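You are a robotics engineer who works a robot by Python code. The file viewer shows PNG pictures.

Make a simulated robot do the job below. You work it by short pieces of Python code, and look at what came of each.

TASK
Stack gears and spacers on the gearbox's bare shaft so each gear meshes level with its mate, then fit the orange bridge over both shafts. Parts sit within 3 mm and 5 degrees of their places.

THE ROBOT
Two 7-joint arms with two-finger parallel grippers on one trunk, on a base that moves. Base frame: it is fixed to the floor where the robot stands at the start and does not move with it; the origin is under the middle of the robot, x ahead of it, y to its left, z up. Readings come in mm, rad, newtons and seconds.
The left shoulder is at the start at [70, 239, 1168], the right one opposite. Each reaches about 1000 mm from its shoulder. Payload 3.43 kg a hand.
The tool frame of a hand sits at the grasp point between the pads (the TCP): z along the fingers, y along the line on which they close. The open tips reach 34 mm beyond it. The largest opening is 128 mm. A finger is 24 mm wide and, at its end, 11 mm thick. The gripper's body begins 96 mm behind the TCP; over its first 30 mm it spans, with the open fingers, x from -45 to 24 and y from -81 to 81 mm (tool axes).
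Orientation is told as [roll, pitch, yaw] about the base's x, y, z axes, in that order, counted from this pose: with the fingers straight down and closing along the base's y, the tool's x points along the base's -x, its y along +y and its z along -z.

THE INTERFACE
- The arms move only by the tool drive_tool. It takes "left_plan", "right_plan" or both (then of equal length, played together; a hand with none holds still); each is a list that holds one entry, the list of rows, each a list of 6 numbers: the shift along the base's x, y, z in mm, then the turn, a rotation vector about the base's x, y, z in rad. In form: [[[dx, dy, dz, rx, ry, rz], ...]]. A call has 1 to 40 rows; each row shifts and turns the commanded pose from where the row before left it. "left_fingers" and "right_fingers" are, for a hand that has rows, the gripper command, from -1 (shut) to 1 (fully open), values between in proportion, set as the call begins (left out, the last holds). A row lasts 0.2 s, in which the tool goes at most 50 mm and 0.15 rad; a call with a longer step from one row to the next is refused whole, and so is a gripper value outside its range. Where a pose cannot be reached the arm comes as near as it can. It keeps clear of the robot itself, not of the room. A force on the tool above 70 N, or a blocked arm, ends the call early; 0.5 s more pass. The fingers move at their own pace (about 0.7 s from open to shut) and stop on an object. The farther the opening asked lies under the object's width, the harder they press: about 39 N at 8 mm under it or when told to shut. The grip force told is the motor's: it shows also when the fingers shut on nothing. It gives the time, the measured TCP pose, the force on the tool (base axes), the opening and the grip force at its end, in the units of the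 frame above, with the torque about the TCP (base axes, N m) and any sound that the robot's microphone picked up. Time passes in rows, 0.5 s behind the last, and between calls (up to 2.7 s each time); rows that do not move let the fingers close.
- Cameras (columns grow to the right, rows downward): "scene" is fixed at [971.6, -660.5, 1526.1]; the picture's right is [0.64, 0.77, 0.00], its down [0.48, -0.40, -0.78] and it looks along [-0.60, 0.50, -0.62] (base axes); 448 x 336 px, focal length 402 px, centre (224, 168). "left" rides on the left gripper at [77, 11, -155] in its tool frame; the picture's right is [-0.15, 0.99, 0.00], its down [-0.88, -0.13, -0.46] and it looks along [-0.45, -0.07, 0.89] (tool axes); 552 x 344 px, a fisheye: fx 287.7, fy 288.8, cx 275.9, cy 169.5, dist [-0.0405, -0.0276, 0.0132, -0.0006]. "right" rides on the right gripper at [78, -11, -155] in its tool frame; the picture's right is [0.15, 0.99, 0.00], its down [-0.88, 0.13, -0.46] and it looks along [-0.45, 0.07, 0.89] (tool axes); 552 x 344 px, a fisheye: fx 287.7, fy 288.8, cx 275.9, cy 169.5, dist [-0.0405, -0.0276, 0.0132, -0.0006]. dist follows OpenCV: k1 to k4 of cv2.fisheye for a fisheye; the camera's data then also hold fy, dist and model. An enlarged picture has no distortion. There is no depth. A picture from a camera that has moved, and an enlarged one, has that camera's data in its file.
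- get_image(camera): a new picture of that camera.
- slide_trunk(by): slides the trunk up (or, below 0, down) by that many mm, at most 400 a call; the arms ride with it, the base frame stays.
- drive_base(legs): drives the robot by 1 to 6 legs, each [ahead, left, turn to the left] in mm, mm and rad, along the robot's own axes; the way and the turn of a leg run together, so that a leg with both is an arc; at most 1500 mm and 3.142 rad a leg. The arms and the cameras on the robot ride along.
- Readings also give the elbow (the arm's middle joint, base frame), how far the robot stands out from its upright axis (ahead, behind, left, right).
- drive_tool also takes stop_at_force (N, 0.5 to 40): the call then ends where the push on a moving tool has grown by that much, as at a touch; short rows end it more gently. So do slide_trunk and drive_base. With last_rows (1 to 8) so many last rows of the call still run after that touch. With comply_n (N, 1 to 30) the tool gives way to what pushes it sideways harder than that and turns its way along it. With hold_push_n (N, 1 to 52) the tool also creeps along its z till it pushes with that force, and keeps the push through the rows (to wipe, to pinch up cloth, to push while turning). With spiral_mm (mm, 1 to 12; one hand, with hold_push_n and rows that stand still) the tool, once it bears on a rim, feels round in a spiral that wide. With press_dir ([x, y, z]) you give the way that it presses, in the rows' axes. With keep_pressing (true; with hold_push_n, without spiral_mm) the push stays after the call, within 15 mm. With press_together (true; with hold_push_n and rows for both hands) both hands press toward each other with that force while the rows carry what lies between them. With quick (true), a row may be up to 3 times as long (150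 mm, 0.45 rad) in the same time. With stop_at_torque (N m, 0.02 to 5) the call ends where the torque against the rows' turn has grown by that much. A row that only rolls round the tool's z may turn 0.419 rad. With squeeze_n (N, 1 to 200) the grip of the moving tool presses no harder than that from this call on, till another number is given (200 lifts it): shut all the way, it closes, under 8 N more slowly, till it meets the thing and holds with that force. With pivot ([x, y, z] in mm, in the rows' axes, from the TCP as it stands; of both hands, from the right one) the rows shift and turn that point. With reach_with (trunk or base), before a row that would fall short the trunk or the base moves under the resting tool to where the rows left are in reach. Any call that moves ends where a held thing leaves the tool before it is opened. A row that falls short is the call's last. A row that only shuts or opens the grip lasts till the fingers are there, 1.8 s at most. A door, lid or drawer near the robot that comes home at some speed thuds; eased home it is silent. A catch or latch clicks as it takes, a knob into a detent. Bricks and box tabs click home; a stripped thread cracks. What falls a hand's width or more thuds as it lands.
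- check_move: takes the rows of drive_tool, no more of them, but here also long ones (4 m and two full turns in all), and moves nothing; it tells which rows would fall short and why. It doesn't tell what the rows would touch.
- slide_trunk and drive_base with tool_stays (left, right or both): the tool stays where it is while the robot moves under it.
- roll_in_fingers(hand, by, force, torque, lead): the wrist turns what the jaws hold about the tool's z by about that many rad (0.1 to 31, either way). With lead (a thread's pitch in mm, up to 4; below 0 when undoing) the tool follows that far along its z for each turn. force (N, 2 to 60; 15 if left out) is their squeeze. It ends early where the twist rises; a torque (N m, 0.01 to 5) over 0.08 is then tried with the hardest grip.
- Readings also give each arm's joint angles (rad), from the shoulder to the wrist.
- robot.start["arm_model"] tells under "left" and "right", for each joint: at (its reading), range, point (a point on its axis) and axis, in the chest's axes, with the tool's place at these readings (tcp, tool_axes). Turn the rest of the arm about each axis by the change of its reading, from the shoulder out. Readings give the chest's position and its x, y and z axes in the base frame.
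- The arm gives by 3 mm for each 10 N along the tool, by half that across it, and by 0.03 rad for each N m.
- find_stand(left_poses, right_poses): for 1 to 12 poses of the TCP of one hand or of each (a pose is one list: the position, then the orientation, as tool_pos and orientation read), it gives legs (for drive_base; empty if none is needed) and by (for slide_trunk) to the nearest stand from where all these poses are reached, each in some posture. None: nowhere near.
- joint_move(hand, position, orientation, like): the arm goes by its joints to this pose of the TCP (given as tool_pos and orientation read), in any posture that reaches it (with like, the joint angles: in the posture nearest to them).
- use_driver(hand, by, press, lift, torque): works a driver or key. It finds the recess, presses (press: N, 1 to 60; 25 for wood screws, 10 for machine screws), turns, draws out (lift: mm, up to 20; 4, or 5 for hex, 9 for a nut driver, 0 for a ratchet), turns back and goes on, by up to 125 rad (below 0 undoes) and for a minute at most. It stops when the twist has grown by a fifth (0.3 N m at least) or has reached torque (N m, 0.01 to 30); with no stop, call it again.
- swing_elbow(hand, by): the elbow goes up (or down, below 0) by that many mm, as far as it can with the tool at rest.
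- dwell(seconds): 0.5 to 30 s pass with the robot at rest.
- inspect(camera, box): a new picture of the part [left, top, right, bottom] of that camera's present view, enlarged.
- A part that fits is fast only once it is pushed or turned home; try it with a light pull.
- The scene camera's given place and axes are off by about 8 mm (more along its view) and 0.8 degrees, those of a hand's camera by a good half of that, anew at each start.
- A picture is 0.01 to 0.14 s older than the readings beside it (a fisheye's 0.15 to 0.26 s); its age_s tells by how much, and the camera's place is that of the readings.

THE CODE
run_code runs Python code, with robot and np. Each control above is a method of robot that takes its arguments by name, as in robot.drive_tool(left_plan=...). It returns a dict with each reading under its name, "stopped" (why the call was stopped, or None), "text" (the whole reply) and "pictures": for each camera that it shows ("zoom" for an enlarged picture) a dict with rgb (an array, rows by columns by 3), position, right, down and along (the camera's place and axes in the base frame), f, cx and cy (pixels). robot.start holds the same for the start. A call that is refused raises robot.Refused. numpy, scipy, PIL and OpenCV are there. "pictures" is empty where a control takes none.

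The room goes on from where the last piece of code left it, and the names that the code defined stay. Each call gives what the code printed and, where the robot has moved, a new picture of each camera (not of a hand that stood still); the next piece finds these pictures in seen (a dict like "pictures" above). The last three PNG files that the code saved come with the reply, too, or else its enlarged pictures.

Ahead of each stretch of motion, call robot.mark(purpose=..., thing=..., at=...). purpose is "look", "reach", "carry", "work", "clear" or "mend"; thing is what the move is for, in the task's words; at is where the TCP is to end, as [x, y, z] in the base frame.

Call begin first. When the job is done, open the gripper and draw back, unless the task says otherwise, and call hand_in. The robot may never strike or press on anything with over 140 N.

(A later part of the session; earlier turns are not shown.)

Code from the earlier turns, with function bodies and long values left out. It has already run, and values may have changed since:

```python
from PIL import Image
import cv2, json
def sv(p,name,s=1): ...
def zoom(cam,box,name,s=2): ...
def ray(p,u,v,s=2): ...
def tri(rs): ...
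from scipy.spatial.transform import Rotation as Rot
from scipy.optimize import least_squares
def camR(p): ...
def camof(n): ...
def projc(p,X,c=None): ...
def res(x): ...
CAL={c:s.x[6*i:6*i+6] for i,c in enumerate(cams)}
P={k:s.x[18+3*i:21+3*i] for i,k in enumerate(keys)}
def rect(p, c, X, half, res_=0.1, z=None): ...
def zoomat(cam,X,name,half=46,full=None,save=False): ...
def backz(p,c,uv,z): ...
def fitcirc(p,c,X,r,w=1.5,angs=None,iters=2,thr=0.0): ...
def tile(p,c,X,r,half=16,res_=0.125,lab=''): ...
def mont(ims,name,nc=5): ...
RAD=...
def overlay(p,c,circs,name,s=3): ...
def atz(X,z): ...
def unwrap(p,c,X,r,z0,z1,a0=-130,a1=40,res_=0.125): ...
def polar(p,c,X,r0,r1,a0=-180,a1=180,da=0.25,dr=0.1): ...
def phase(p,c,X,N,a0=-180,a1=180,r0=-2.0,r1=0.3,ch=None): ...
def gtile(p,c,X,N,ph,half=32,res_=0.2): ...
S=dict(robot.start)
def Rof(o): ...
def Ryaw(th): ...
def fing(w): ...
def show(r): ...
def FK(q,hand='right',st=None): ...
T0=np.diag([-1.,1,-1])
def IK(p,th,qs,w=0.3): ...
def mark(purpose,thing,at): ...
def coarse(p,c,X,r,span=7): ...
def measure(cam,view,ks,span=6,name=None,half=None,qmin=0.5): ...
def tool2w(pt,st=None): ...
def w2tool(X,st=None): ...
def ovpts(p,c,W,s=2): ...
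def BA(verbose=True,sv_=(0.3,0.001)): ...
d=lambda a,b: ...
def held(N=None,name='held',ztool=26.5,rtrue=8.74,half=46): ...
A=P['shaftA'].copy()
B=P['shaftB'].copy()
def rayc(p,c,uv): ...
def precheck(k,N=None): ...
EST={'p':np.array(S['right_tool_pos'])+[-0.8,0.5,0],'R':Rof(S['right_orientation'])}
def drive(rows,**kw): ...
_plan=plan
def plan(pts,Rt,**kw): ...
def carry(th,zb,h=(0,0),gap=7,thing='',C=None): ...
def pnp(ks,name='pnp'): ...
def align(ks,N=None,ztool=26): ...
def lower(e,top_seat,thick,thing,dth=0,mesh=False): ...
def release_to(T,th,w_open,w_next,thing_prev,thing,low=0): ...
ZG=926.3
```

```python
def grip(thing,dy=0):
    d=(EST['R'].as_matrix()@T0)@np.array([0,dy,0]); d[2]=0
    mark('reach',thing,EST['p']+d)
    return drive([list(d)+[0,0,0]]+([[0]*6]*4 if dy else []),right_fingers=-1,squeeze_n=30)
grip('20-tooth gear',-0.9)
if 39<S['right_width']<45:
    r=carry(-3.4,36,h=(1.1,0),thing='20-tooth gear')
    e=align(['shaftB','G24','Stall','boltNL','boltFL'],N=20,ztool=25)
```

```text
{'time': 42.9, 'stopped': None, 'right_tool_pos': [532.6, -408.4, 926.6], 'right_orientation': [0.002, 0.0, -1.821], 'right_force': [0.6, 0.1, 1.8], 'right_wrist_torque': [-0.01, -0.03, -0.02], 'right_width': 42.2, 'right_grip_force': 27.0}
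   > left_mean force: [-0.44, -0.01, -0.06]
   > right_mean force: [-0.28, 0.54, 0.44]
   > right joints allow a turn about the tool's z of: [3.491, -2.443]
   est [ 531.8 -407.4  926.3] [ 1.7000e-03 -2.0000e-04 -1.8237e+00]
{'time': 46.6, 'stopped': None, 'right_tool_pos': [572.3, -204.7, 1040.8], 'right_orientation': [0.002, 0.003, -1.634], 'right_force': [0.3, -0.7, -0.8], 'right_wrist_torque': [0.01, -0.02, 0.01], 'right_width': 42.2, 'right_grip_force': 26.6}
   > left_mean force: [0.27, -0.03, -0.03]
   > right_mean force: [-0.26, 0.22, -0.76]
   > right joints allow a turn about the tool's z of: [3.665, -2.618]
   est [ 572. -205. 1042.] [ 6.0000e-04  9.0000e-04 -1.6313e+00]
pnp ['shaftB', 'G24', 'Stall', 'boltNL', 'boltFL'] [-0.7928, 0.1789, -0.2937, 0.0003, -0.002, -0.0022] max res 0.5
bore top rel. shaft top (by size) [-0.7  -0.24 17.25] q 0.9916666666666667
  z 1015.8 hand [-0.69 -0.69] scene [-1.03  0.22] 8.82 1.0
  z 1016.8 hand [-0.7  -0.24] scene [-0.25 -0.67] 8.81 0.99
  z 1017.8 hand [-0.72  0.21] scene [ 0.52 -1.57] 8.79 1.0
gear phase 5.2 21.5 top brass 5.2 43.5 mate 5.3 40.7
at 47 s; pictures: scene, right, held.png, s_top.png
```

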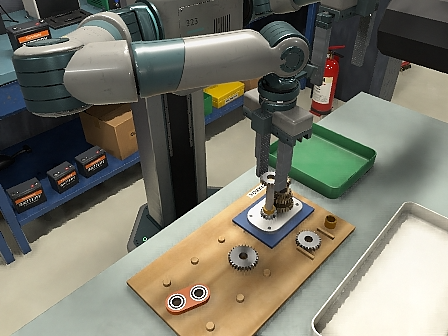

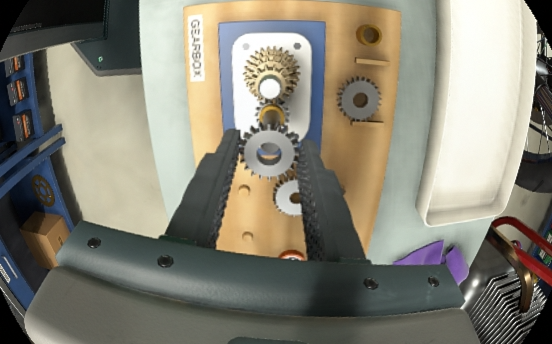

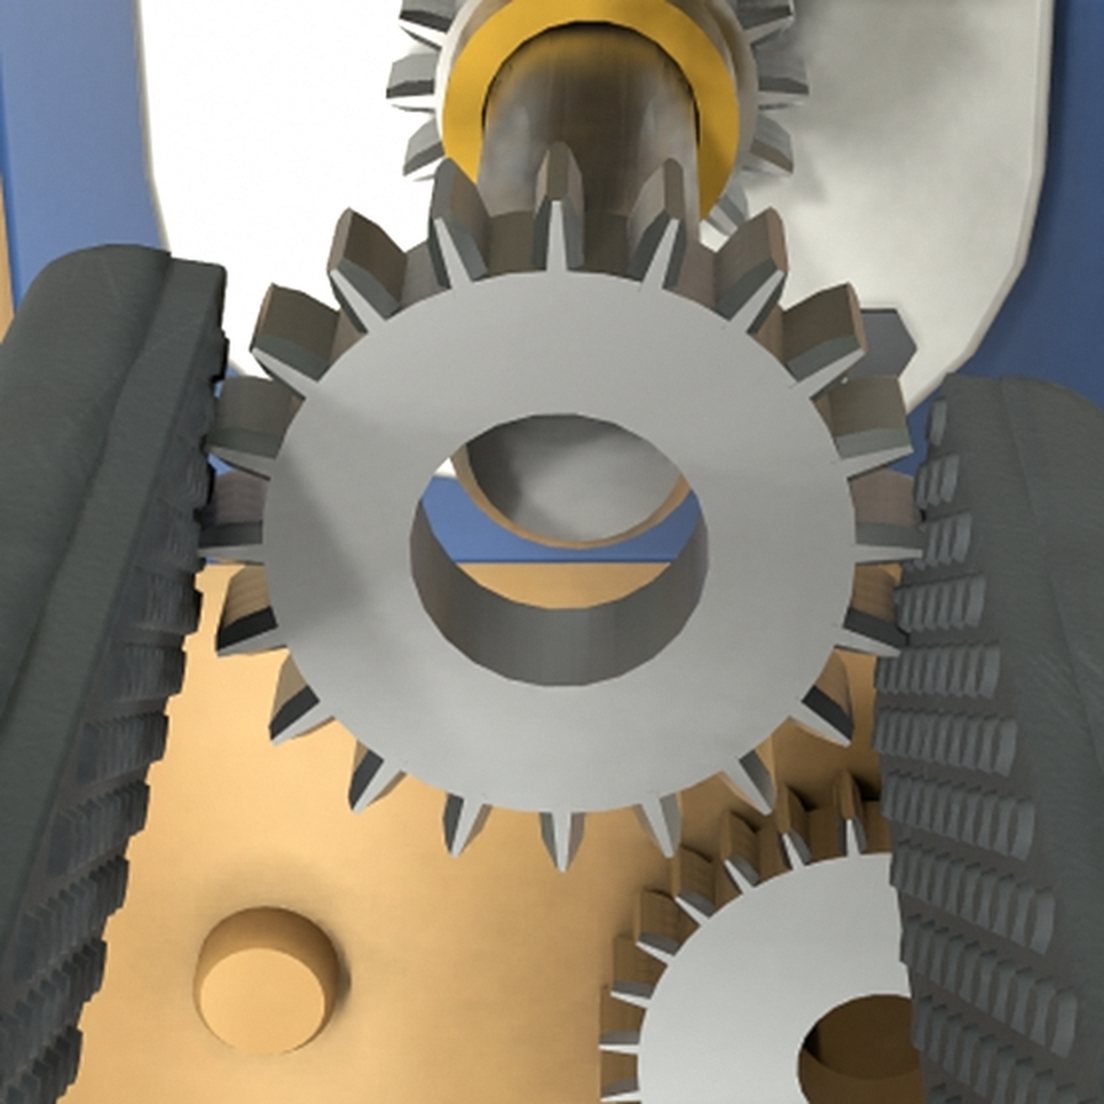

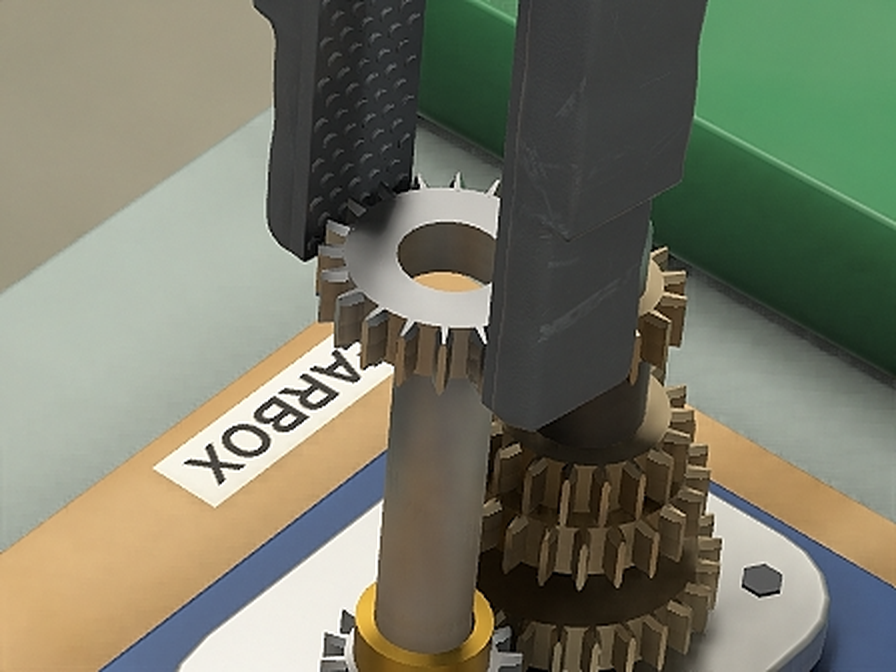

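```python
r=lower([-0.68,-0.38,16.9],A[2]-54,11,'20-tooth gear',dth=0.5,mesh=True)
# clearance round the 24-tooth gear, from this view
c=pnp(['shaftB','G24','Stall','boltNL','boltFL'])
p=zoomat('right',P['G24']+[-15,0,0],'t',half=80)
im=rect(p,c,atz(P['G24'],898.4),60,0.125).copy(); n=im.shape[0]//2
for sg in(-1,1):
    a=np.radians(3.8); u=np.array([np.cos(a),np.sin(a)]); v=np.array([-u[1],u[0]])
    q=np.array([sg*u*rr+v*w for rr,w in[(30,-12),(41,-12),(41,12),(30,12)]])
    cv2.polylines(im,[np.round(n+q[:,::-1]/0.125).astype(np.int32)],True,(255,0,0),1)
Image.fromarray(im).save('g24.png')
```

```text
{'time': 52.2, 'stopped': None, 'right_tool_pos': [571.0, -204.2, 970.6], 'right_orientation': [0.0, 0.004, -1.624], 'right_force': [-0.2, -0.3, 4.6], 'right_wrist_torque': [-0.04, -0.02, -0.02], 'right_width': 42.2, 'right_grip_force': 26.7}
   > right joints allow a turn about the tool's z of: [3.316, -2.618]
   est [ 572.2 -204.5  968.1] [ 4.000e-04  1.800e-03 -1.623e+00]
rows 27 expected travel 70.9 went 71.4
pnp ['shaftB', 'G24', 'Stall', 'boltNL', 'boltFL'] [-0.8392, 0.2961, -1.0094, -0.0001, -0.0013, -0.0006] max res 0.7
at 52 s; pictures: scene, right, s_top.png, g24.png
```

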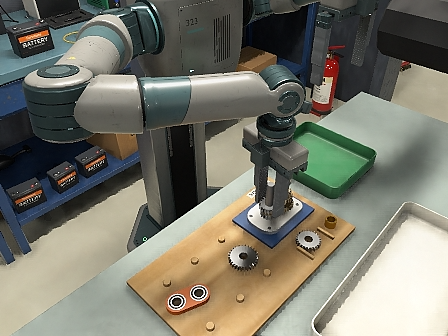

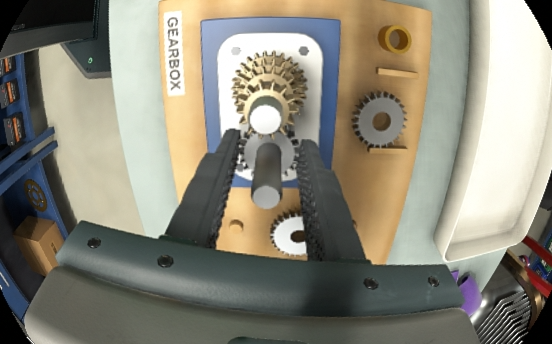

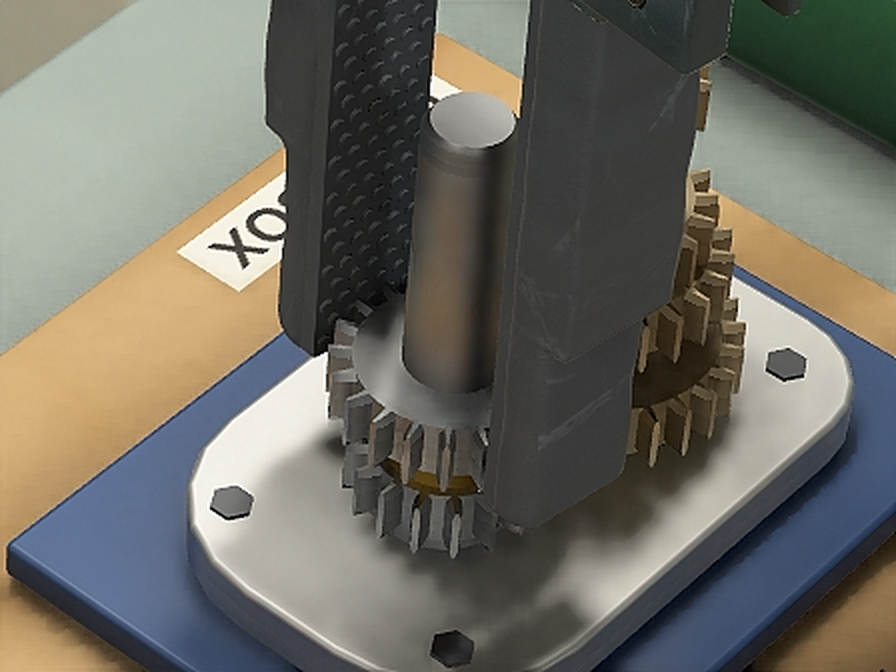

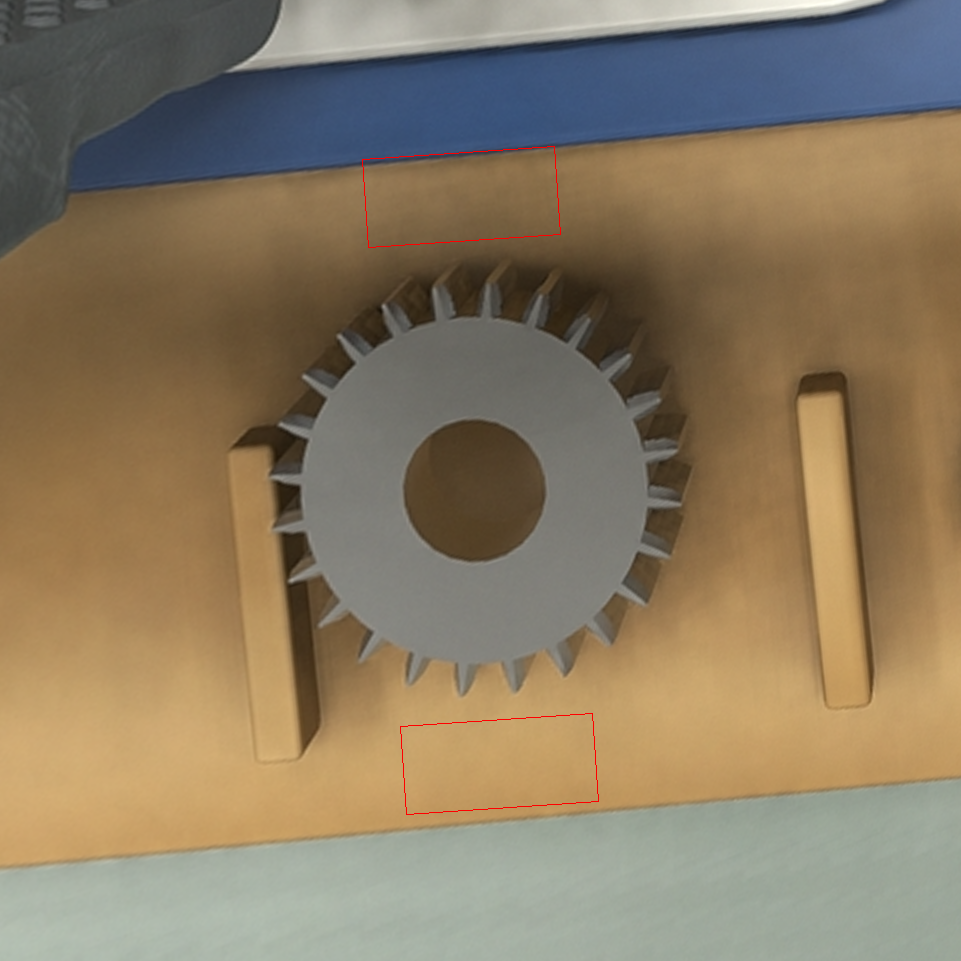

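```python
th=48.8
T24=atz(P['G24'],ZG)+(Ryaw(th).as_matrix()@T0)@np.array([-1.5,0,0])
r=release_to(T24+[0,0,16],th,59,59,'20-tooth gear','24-tooth gear',low=10)
precheck('G24',24)
def footprint(k,w,name,z=898.4,ks=None):
    c=pnp(ks) if ks else CAL['right']
    p=zoomat('right',P[k],'t',half=85)
    im=rect(p,c,atz(P[k],z),60,0.125).copy(); n=im.shape[0]//2
    # true tool frame = reading + view correction
    R=camR(p); v=c-CAL['right']; o=np.array(p['position'])+R@CAL['right'][:3]
    fix=lambda X:o+R@v[:3]+Rot.from_rotvec(R@v[3:]).apply(X-o)
    for sg in(-1,1):
        q=fix(tool2w([[x,sg*y,34] for y,x in[(w/2,-12),(w/2+11,-12),(w/2+11,12),(w/2,12)]]))[:,:2]-P[k][:2]
        cv2.polylines(im,[np.round(n+q[:,::-1]/0.125).astype(np.int32)],True,(255,0,0),1)
    Image.fromarray(im).save(name); print('tips centre - part',(fix(tool2w([0,0,34]))-P[k]).round(2))
footprint('G24',S['right_width'],'g24.png',ks=['G24','Stall','boltFL','boltFR','shaftB'])
```

```text
{'time': 53.6, 'stopped': None, 'right_tool_pos': [572.5, -203.5, 970.2], 'right_orientation': [-0.002, 0.006, -1.624], 'right_force': [1.2, 0.2, 0.7], 'right_wrist_torque': [0.02, -0.03, 0.0], 'right_width': 59.1, 'right_grip_force': 0.0}
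   > left_mean force: [-0.08, -0.16, 0.42]
   > right_mean force: [-0.4, 0.35, 0.29]
   > right joints allow a turn about the tool's z of: [3.316, -2.618]
   est [ 572.3 -204.2  968.7] [-3.0000e-04  3.1000e-03 -1.6233e+00]
{'time': 55.0, 'stopped': None, 'right_tool_pos': [573.1, -204.9, 1040.0], 'right_orientation': [-0.002, 0.006, -1.624], 'right_force': [0.4, 0.0, -0.3], 'right_wrist_torque': [0.07, -0.06, 0.0], 'right_width': 59.1, 'right_grip_force': 0.1}
   > right joints allow a turn about the tool's z of: [3.491, -2.618]
   est [ 572.5 -204.4 1041.1] [-8.0000e-04  4.0000e-03 -1.6235e+00]
{'time': 58.7, 'stopped': None, 'right_tool_pos': [666.4, -181.8, 942.3], 'right_orientation': [0.0, -0.003, -0.719], 'right_force': [0.3, 0.5, 0.4], 'right_wrist_torque': [-0.02, 0.0, 0.0], 'right_width': 59.1, 'right_grip_force': 0.0}
   > left_mean force: [-0.07, 0.14, -0.06]
   > right_mean force: [0.03, 0.02, -0.08]
   > right joints allow a turn about the tool's z of: [4.363, -1.396]
   est [ 666.8 -183.   942.3] [ 0.     -0.0009 -0.7191]
part in tool frame by size [ 0.19 -0.21 40.69] q 1.0 by map [ 0.11 -0.88 40.95]
phase 11.3 rel 7.5 half 7.5
pnp ['G24', 'Stall', 'boltFL', 'boltFR', 'shaftB'] [-0.3823, 0.2139, -0.5106, 0.0012, -0.0012, 0.0012] max res 0.8
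tips centre - part [0.07 0.23 7.4 ]
at 59 s; pictures: scene, right, pre.png, g24.png
```

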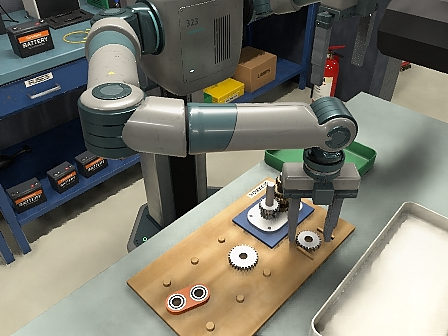

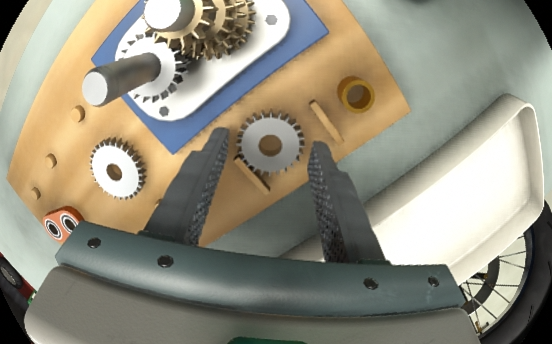

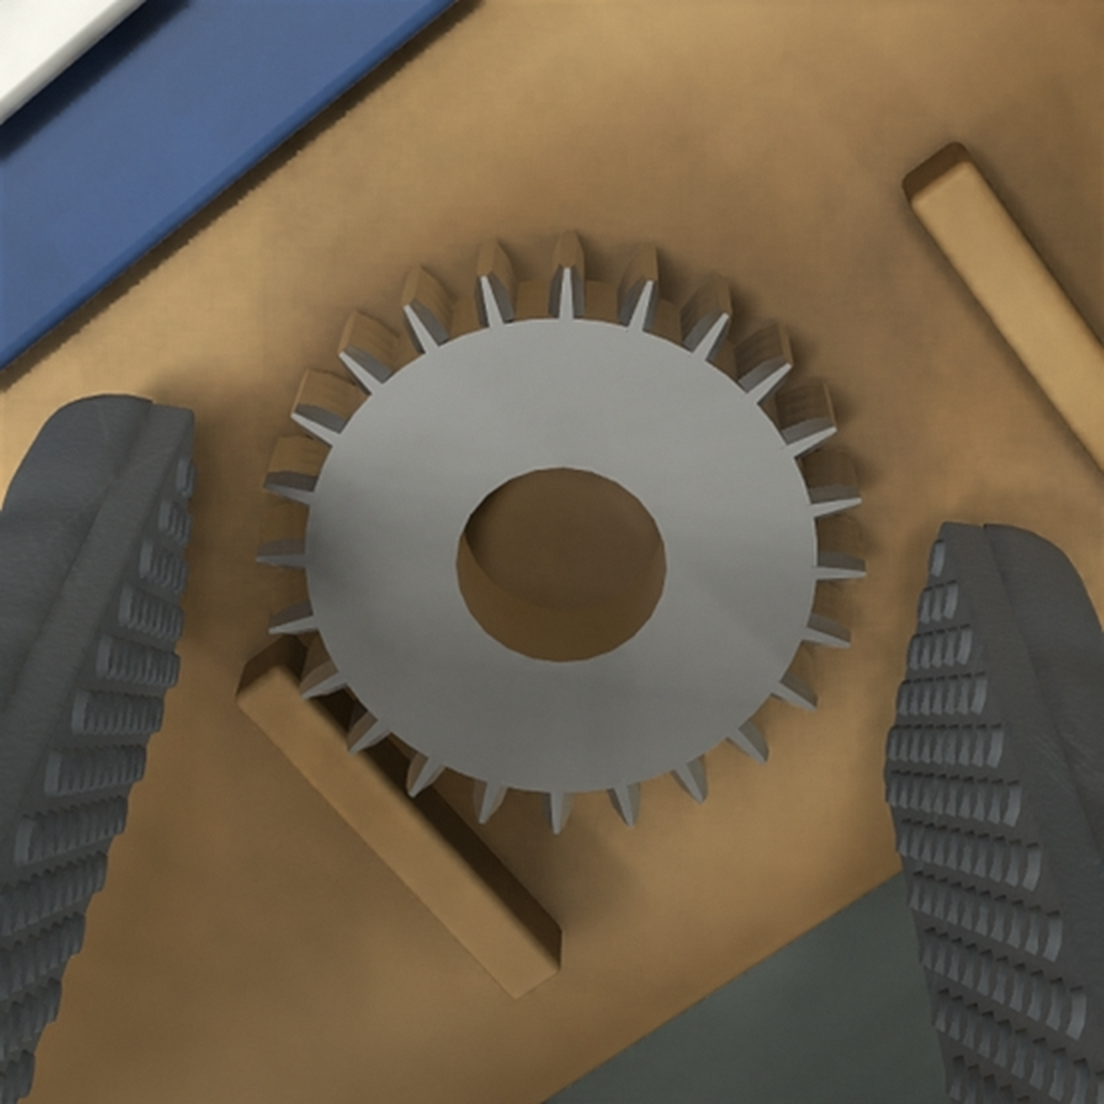

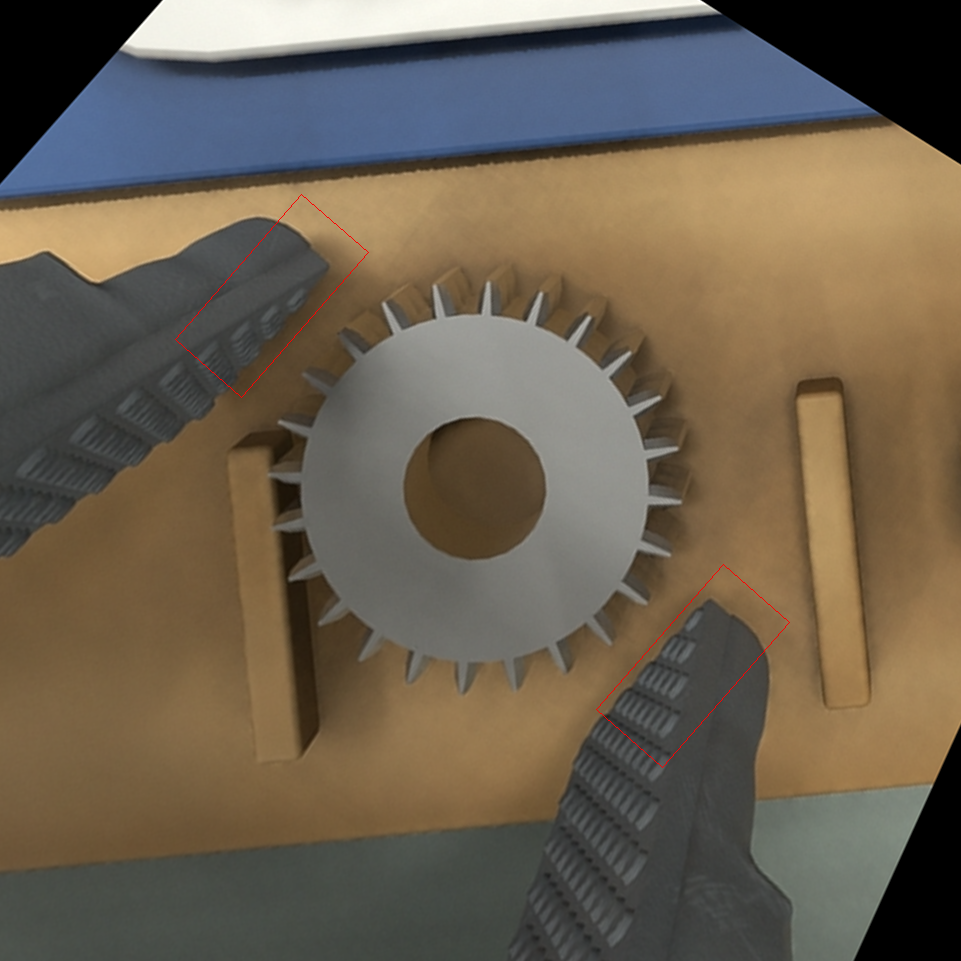

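```python
mark('reach','24-tooth gear',EST['p']+[0,0,-16])
r=drive([[0,0,-d,0,0,0] for d in (3,5,5,3)],stop_at_force=8)
if not r['stopped']:
    grip('24-tooth gear')
    if 47<S['right_width']<53:
        r=carry(13.1,36,h=(1.2,0),thing='24-tooth gear')
        e=align(['shaftB','Stall','boltNL','boltFL'],N=24,ztool=25)
```

```text
{'time': 60.3, 'stopped': None, 'right_tool_pos': [667.1, -184.3, 925.5], 'right_orientation': [0.0, -0.005, -0.719], 'right_force': [0.4, 0.2, 0.1], 'right_wrist_torque': [0.02, 0.01, 0.04], 'right_width': 59.1, 'right_grip_force': 0.0}
   > right joints allow a turn about the tool's z of: [4.363, -1.396]
   est [ 666.9 -183.4  926.1] [ 0.     -0.0021 -0.719 ]
{'time': 61.3, 'stopped': None, 'right_tool_pos': [667.5, -184.0, 925.4], 'right_orientation': [-0.002, -0.003, -0.719], 'right_force': [0.3, -0.5, 1.1], 'right_wrist_torque': [-0.04, 0.01, 0.0], 'right_width': 50.0, 'right_grip_force': 27.3}
   > left_mean force: [-0.07, 0.12, 0.05]
   > right_mean force: [-0.16, 0.26, 0.21]
   > right joints allow a turn about the tool's z of: [4.363, -1.396]
   est [ 667.1 -183.6  925.9] [-6.00e-04 -2.40e-03 -7.19e-01]
{'time': 64.1, 'stopped': None, 'right_tool_pos': [572.2, -205.8, 1042.4], 'right_orientation': [-0.002, -0.001, -1.344], 'right_force': [0.2, 0.2, -0.6], 'right_wrist_torque': [0.02, -0.02, 0.03], 'right_width': 50.0, 'right_grip_force': 27.0}
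   > left_mean force: [0.07, -0.07, -0.45]
   > right_mean force: [0.08, -0.26, -1.11]
   > right joints allow a turn about the tool's z of: [4.014, -2.269]
   est [ 572.2 -205.4 1042.5] [-6.0000e-04 -3.0000e-04 -1.3427e+00]
pnp ['shaftB', 'Stall', 'boltNL', 'boltFL'] [-0.9088, 0.4956, -1.1085, 0.0019, -0.0006, -0.0012] max res 0.3
bore top rel. shaft top (by size) [-0.12  0.41 18.05] q 0.9916666666666667
  z 1016.6 hand [ 0.02 -0.02] scene [-0.31  0.65] 8.73 0.99
  z 1017.6 hand [-0.12  0.41] scene [ 0.47 -0.25] 8.71 0.99
  z 1018.6 hand [-0.26  0.84] scene [-0.99 -0.14] 6.44 0.61
gear phase 5.3 16.5 top brass 5.4 45.3 mate 5.3 34.6
at 64 s; pictures: scene, right, held.png, s_top.png
```

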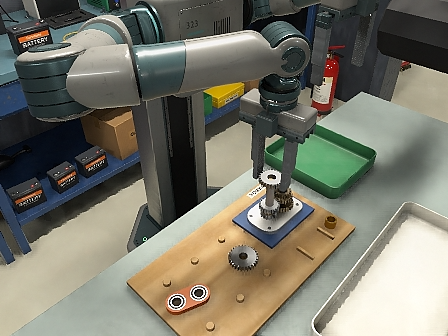

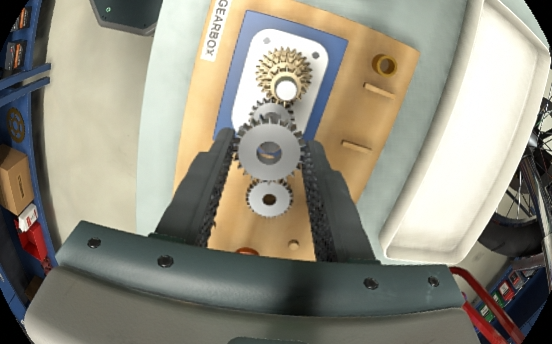

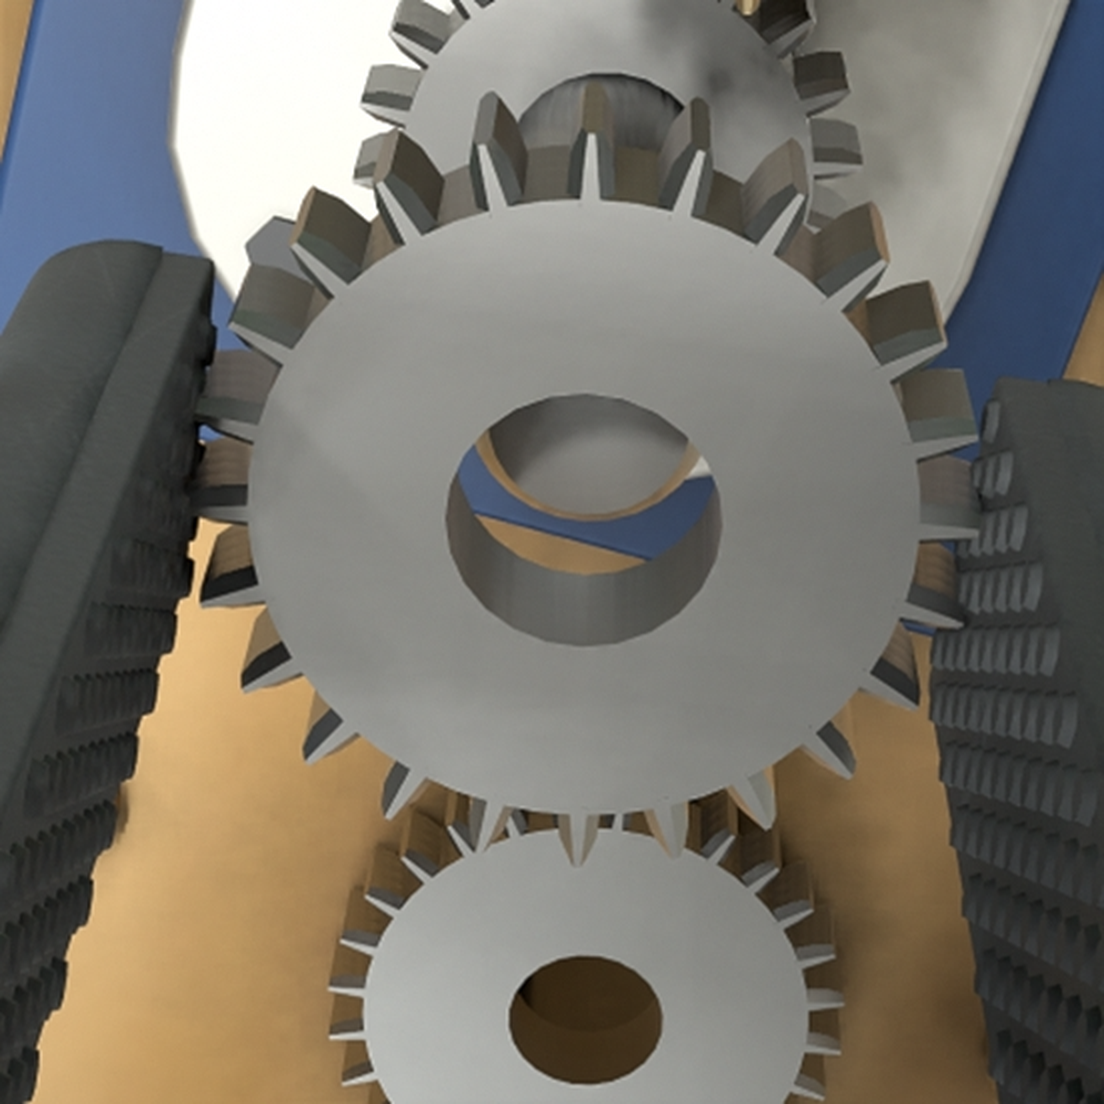

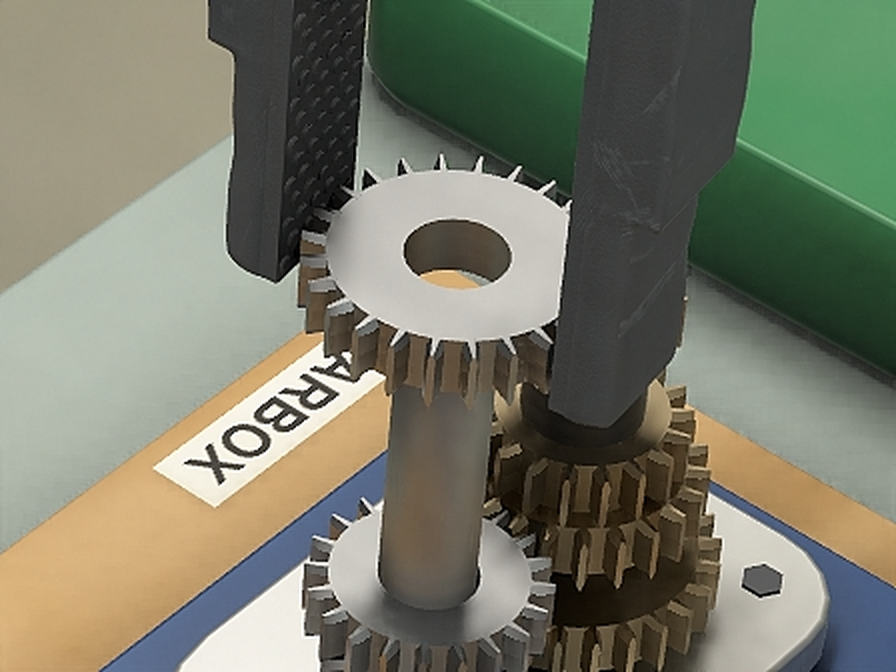

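```python
r=lower([-0.04,0.2,17.5],A[2]-43,11,'24-tooth gear',dth=0.3,mesh=True)
T=atz(P['Stall'],ZG+2); p0=EST['p']
rr=[[0,0,1042-p0[2],0,0,0],[T[0]-p0[0],T[1]-p0[1],0,0,0,np.radians(-7.5)],[0,0,T[2]-1042,0,0,0]]
print(robot.check_move(right_plan=[[list(map(float,x)) for x in rr]])['text'], S['left_tool_pos'],S['right_joint angles'])
```

```text
{'time': 69.8, 'stopped': "stopped in row 24 (right hand): the force on the tool changed by as much as was asked; the commanded pose now lies on the row's line, as far along as the tool got", 'right_tool_pos': [572.0, -205.3, 981.0], 'right_orientation': [-0.002, 0.001, -1.344], 'right_force': [-0.1, 0.1, 1.1], 'right_wrist_torque': [0.03, 0.0, 0.01], 'right_width': 50.0, 'right_grip_force': 27.0}
   > right joints allow a turn about the tool's z of: [3.665, -2.269]
   > stopped in row 24 (right hand): the force on the tool changed by as much as was asked; the commanded pose now lies on the row's line, as far along as the tool got
   est [ 572.2 -205.5  981. ] [-1.0000e-03  1.0000e-04 -1.3394e+00]
rows 24 expected travel 60.5 went 61.5
every row is in reach [521.9, 36.0, 1177.1] [1.772, 0.73, -1.688, 1.906, -1.428, 1.538, -0.632]
at 70 s; pictures: scene, right, s_top.png
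```

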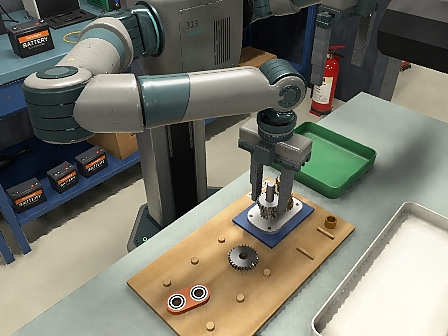

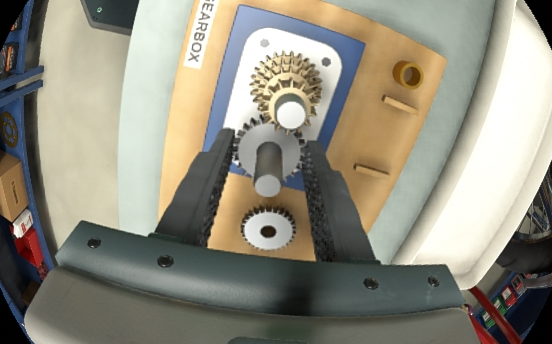

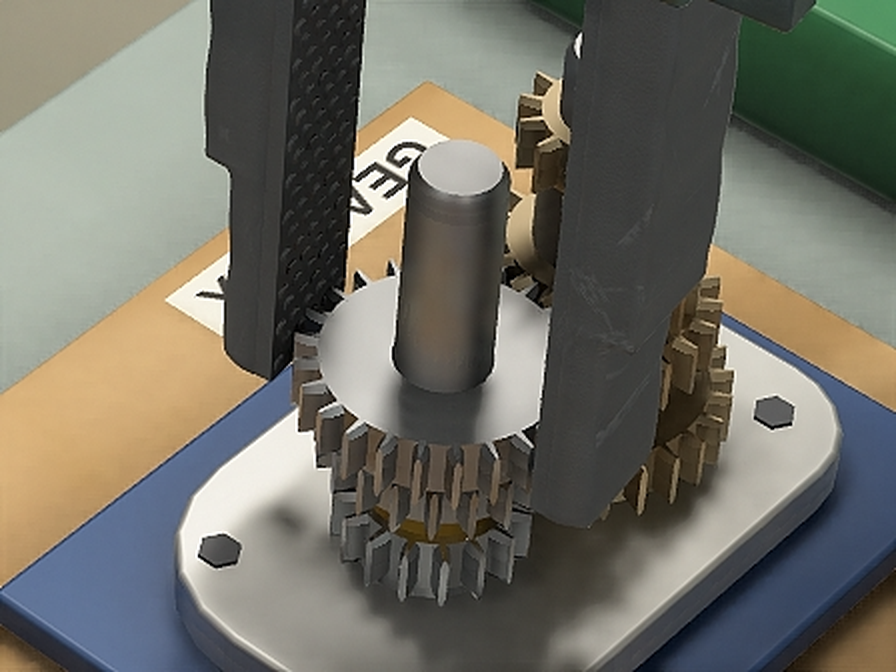

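```python
r=release_to(atz(P['Stall'],ZG+2),5.6,62,42,'24-tooth gear','tall spacer')
precheck('Stall')
p=zoomat('scene',atz(A,955),'s_top',half=37,save=True)
```

```text
{'time': 70.7, 'stopped': None, 'right_tool_pos': [571.6, -205.4, 980.8], 'right_orientation': [-0.002, 0.001, -1.344], 'right_force': [-0.1, 0.0, 0.1], 'right_wrist_torque': [0.04, 0.01, -0.04], 'right_width': 61.8, 'right_grip_force': 0.1}
   > left_mean force: [0.16, 0.16, -0.03]
   > right_mean force: [0.15, -0.22, 0.23]
   > right joints allow a turn about the tool's z of: [3.665, -2.269]
   est [ 572.  -205.5  980.9] [-1.3000e-03  4.0000e-04 -1.3408e+00]
{'time': 72.0, 'stopped': None, 'right_tool_pos': [570.9, -205.4, 1041.3], 'right_orientation': [-0.002, 0.002, -1.343], 'right_force': [0.3, -0.9, -0.1], 'right_wrist_torque': [0.03, 0.04, 0.03], 'right_width': 61.8, 'right_grip_force': 0.1}
   > right joints allow a turn about the tool's z of: [4.014, -2.269]
   est [ 571.7 -205.4 1041.5] [-1.5000e-03  9.0000e-04 -1.3415e+00]
{'time': 75.3, 'stopped': None, 'right_tool_pos': [664.4, -108.5, 927.6], 'right_orientation': [0.006, 0.002, -1.466], 'right_force': [-0.5, -1.0, -0.3], 'right_wrist_torque': [-0.01, 0.0, 0.0], 'right_width': 42.1, 'right_grip_force': 0.0}
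   > left_mean force: [0.01, -0.11, 0.07]
   > right_mean force: [0.14, 0.2, 0.06]
   > right joints allow a turn about the tool's z of: [3.665, -2.269]
   est [ 664.6 -109.4  928.1] [ 1.8000e-03  6.0000e-04 -1.4709e+00]
part in tool frame by size [-1.41  0.9  19.62] q 1.0 by map [-1.280e+00 -1.000e-02  1.933e+01]
at 75 s; pictures: scene, right, pre.png, s_top.png
```

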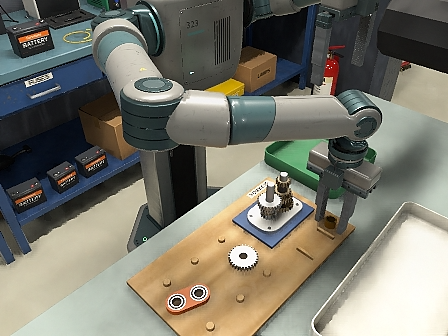

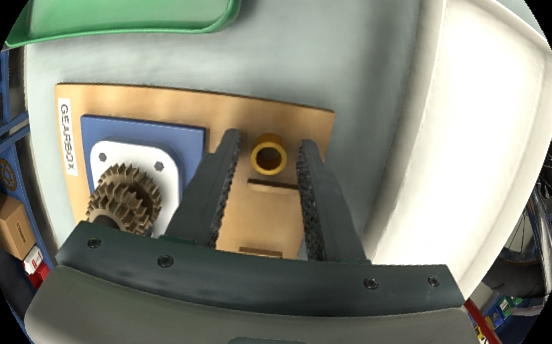

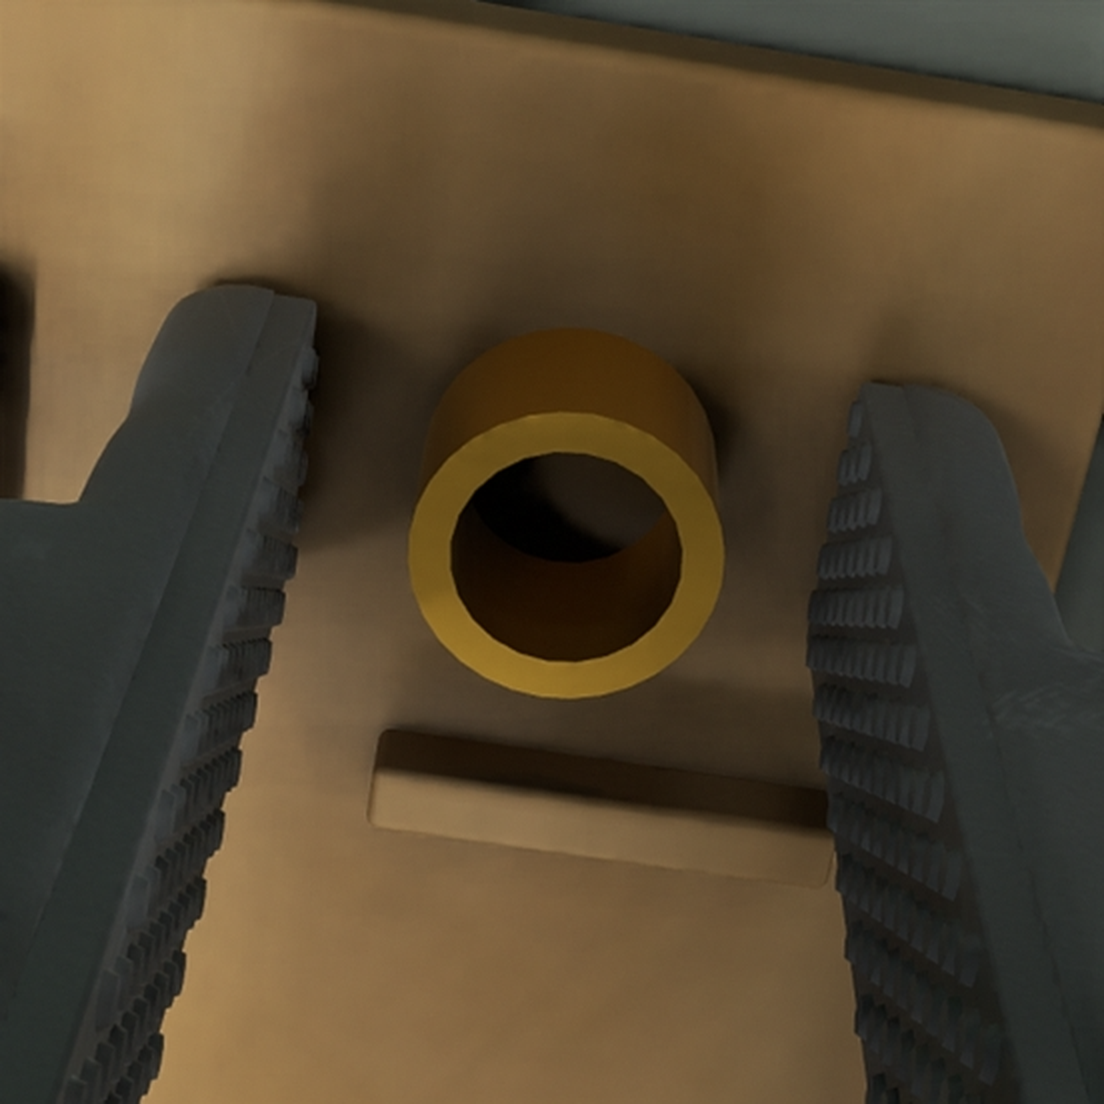

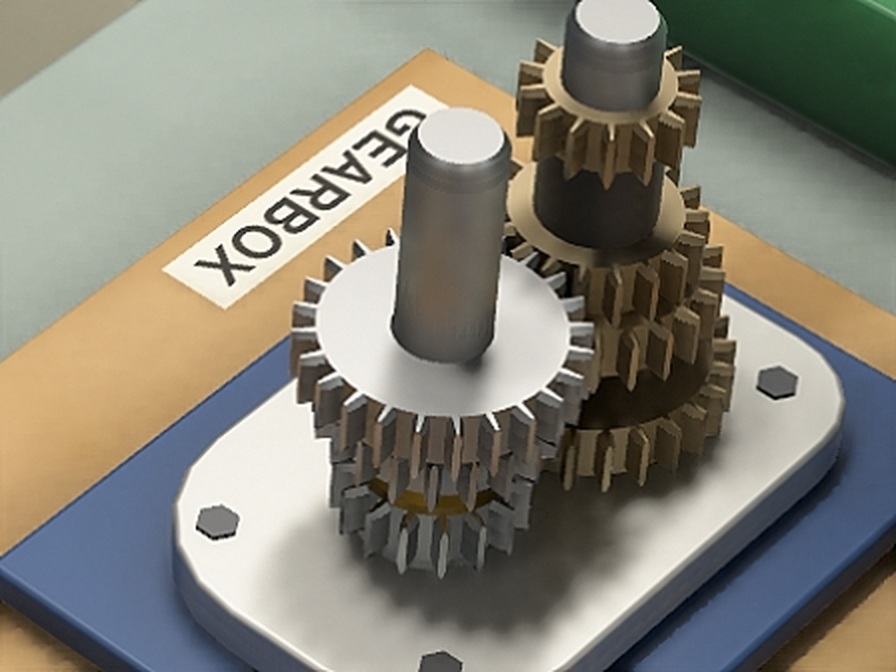

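```python
grip('tall spacer')
if 19<S['right_width']<26:
    r=carry(5.6,37.6,h=(-1.0,0),thing='tall spacer')
    e=align(['shaftB','G28','boltNL','boltFL'],ztool=19.6)
```

```text
{'time': 76.5, 'stopped': None, 'right_tool_pos': [664.5, -108.5, 927.5], 'right_orientation': [0.002, -0.001, -1.467], 'right_force': [-0.1, -0.2, 0.2], 'right_wrist_torque': [0.0, 0.02, -0.01], 'right_width': 22.8, 'right_grip_force': 26.9}
   > left_mean force: [0.05, -0.08, -0.13]
   > right_mean force: [0.14, 0.14, 0.0]
   > right joints allow a turn about the tool's z of: [3.665, -2.269]
   est [ 664.5 -109.1  927.9] [ 1.9000e-03  1.0000e-04 -1.4698e+00]
{'time': 79.7, 'stopped': None, 'right_tool_pos': [573.4, -203.8, 1044.2], 'right_orientation': [-0.001, -0.003, -1.475], 'right_force': [0.1, -0.2, -0.6], 'right_wrist_torque': [-0.01, -0.01, -0.01], 'right_width': 22.8, 'right_grip_force': 27.0}
   > left_mean force: [-0.03, -0.04, 0.09]
   > right_mean force: [-0.25, 0.16, -0.37]
   > right joints allow a turn about the tool's z of: [3.84, -2.443]
   est [ 572.3 -203.2 1044.2] [-3.0000e-04 -9.0000e-04 -1.4736e+00]
pnp ['shaftB', 'G28', 'boltNL', 'boltFL'] [0.2257, 0.4168, -1.1026, 0.0016, -0.001, 0.0015] max res 0.8
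bore top rel. shaft top (by size) [ 0.74 -0.09 25.99] q 0.9916666666666667
  z 1024.5 hand [ 0.83 -0.55] scene [0.34 0.52] 8.79 0.96
  z 1025.5 hand [ 0.74 -0.09] scene [ 1.12 -0.39] 8.77 0.94
  z 1026.5 hand [0.65 0.38] scene [ 1.92 -1.3 ] 8.75 0.96
at 80 s; pictures: scene, right, held.png, s_top.png
```

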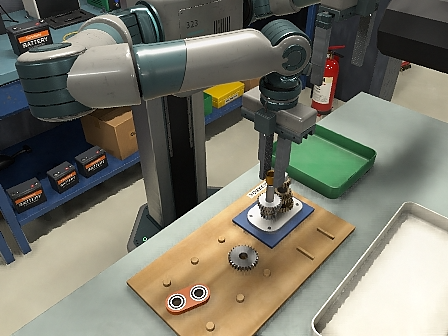

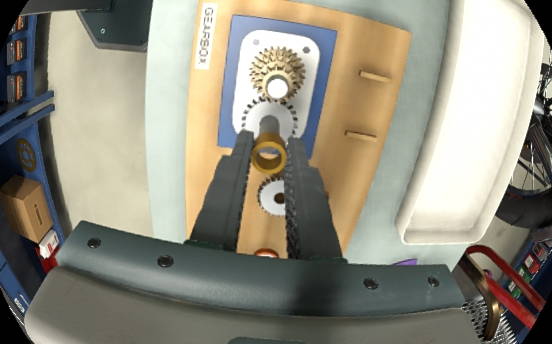

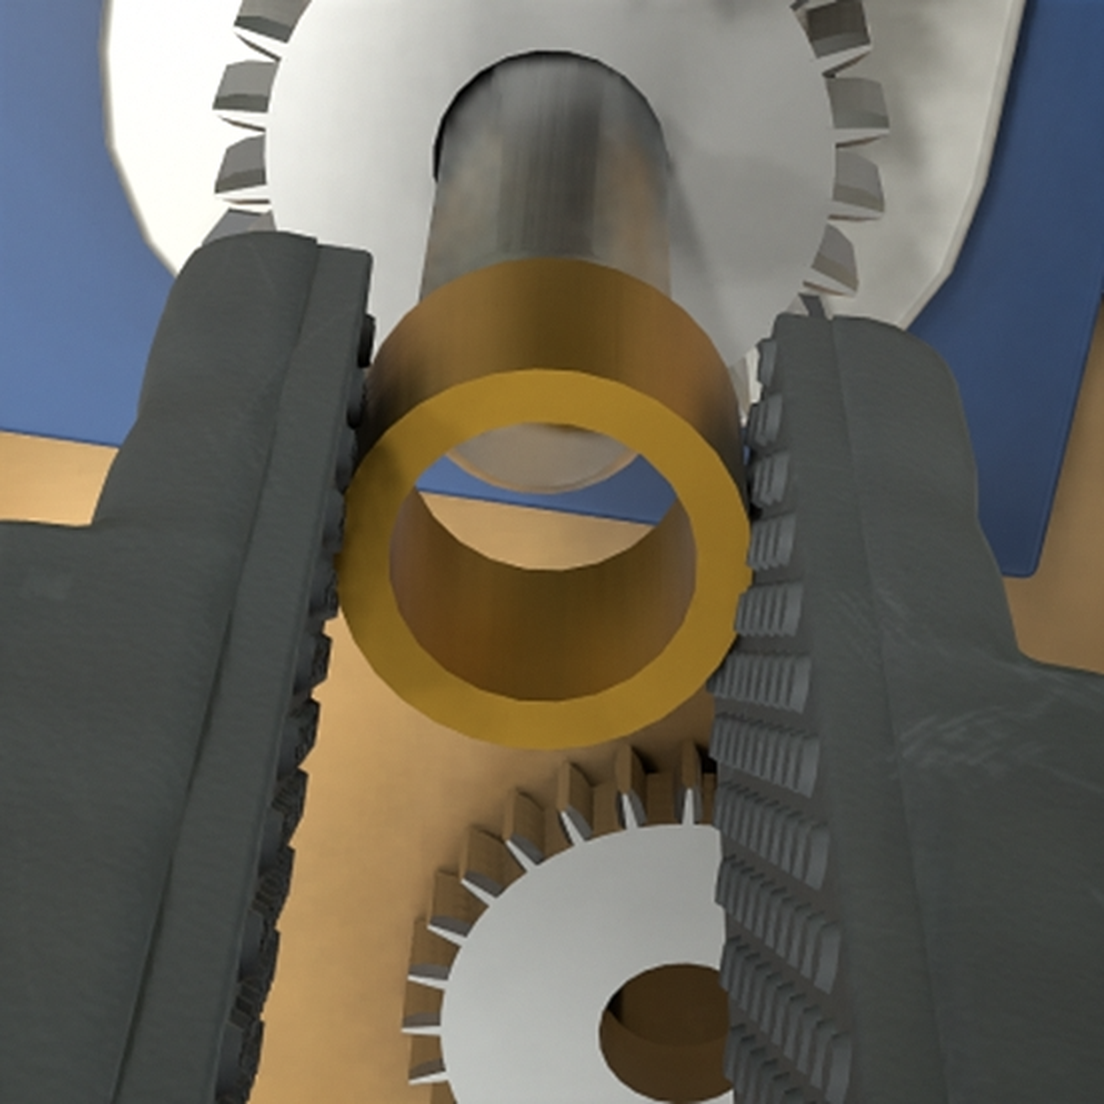

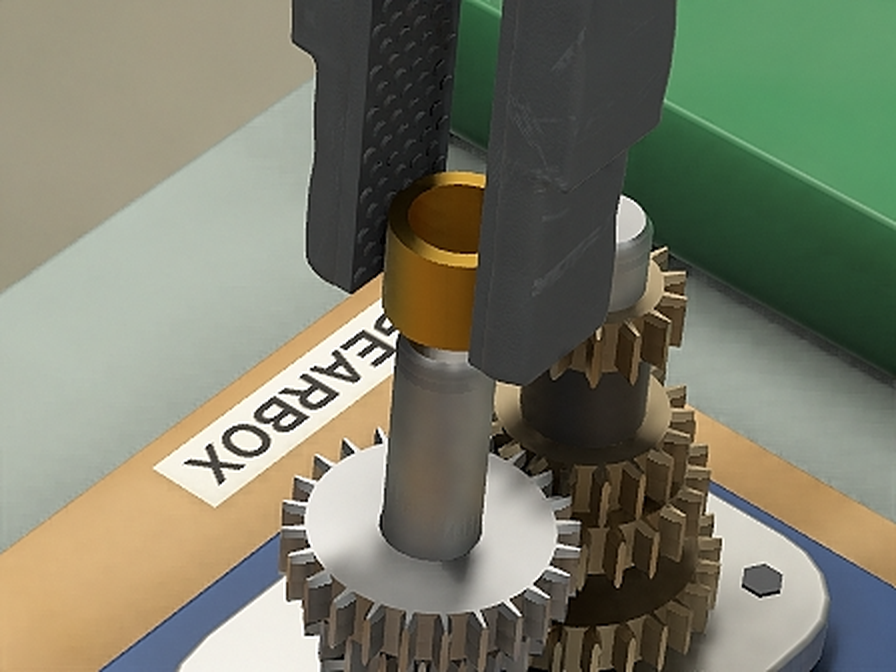

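```python
r=lower([0.78,-0.2,25.7],A[2]-25,18,'tall spacer')
```

```text
{'time': 84.6, 'stopped': "stopped in row 21 (right hand): the force on the tool changed by as much as was asked; the commanded pose now lies on the row's line, as far along as the tool got", 'right_tool_pos': [571.3, -204.4, 993.7], 'right_orientation': [-0.003, -0.001, -1.475], 'right_force': [0.4, 0.2, 0.9], 'right_wrist_torque': [0.01, 0.06, -0.02], 'right_width': 22.8, 'right_grip_force': 27.0}
   > right joints allow a turn about the tool's z of: [3.491, -2.443]
   > stopped in row 21 (right hand): the force on the tool changed by as much as was asked; the commanded pose now lies on the row's line, as far along as the tool got
   est [ 571.5 -203.4  993.7] [-1.100e-03 -9.000e-04 -1.474e+00]
rows 21 expected travel 50.7 went 50.5
at 85 s; pictures: scene, right, s_top.png
```

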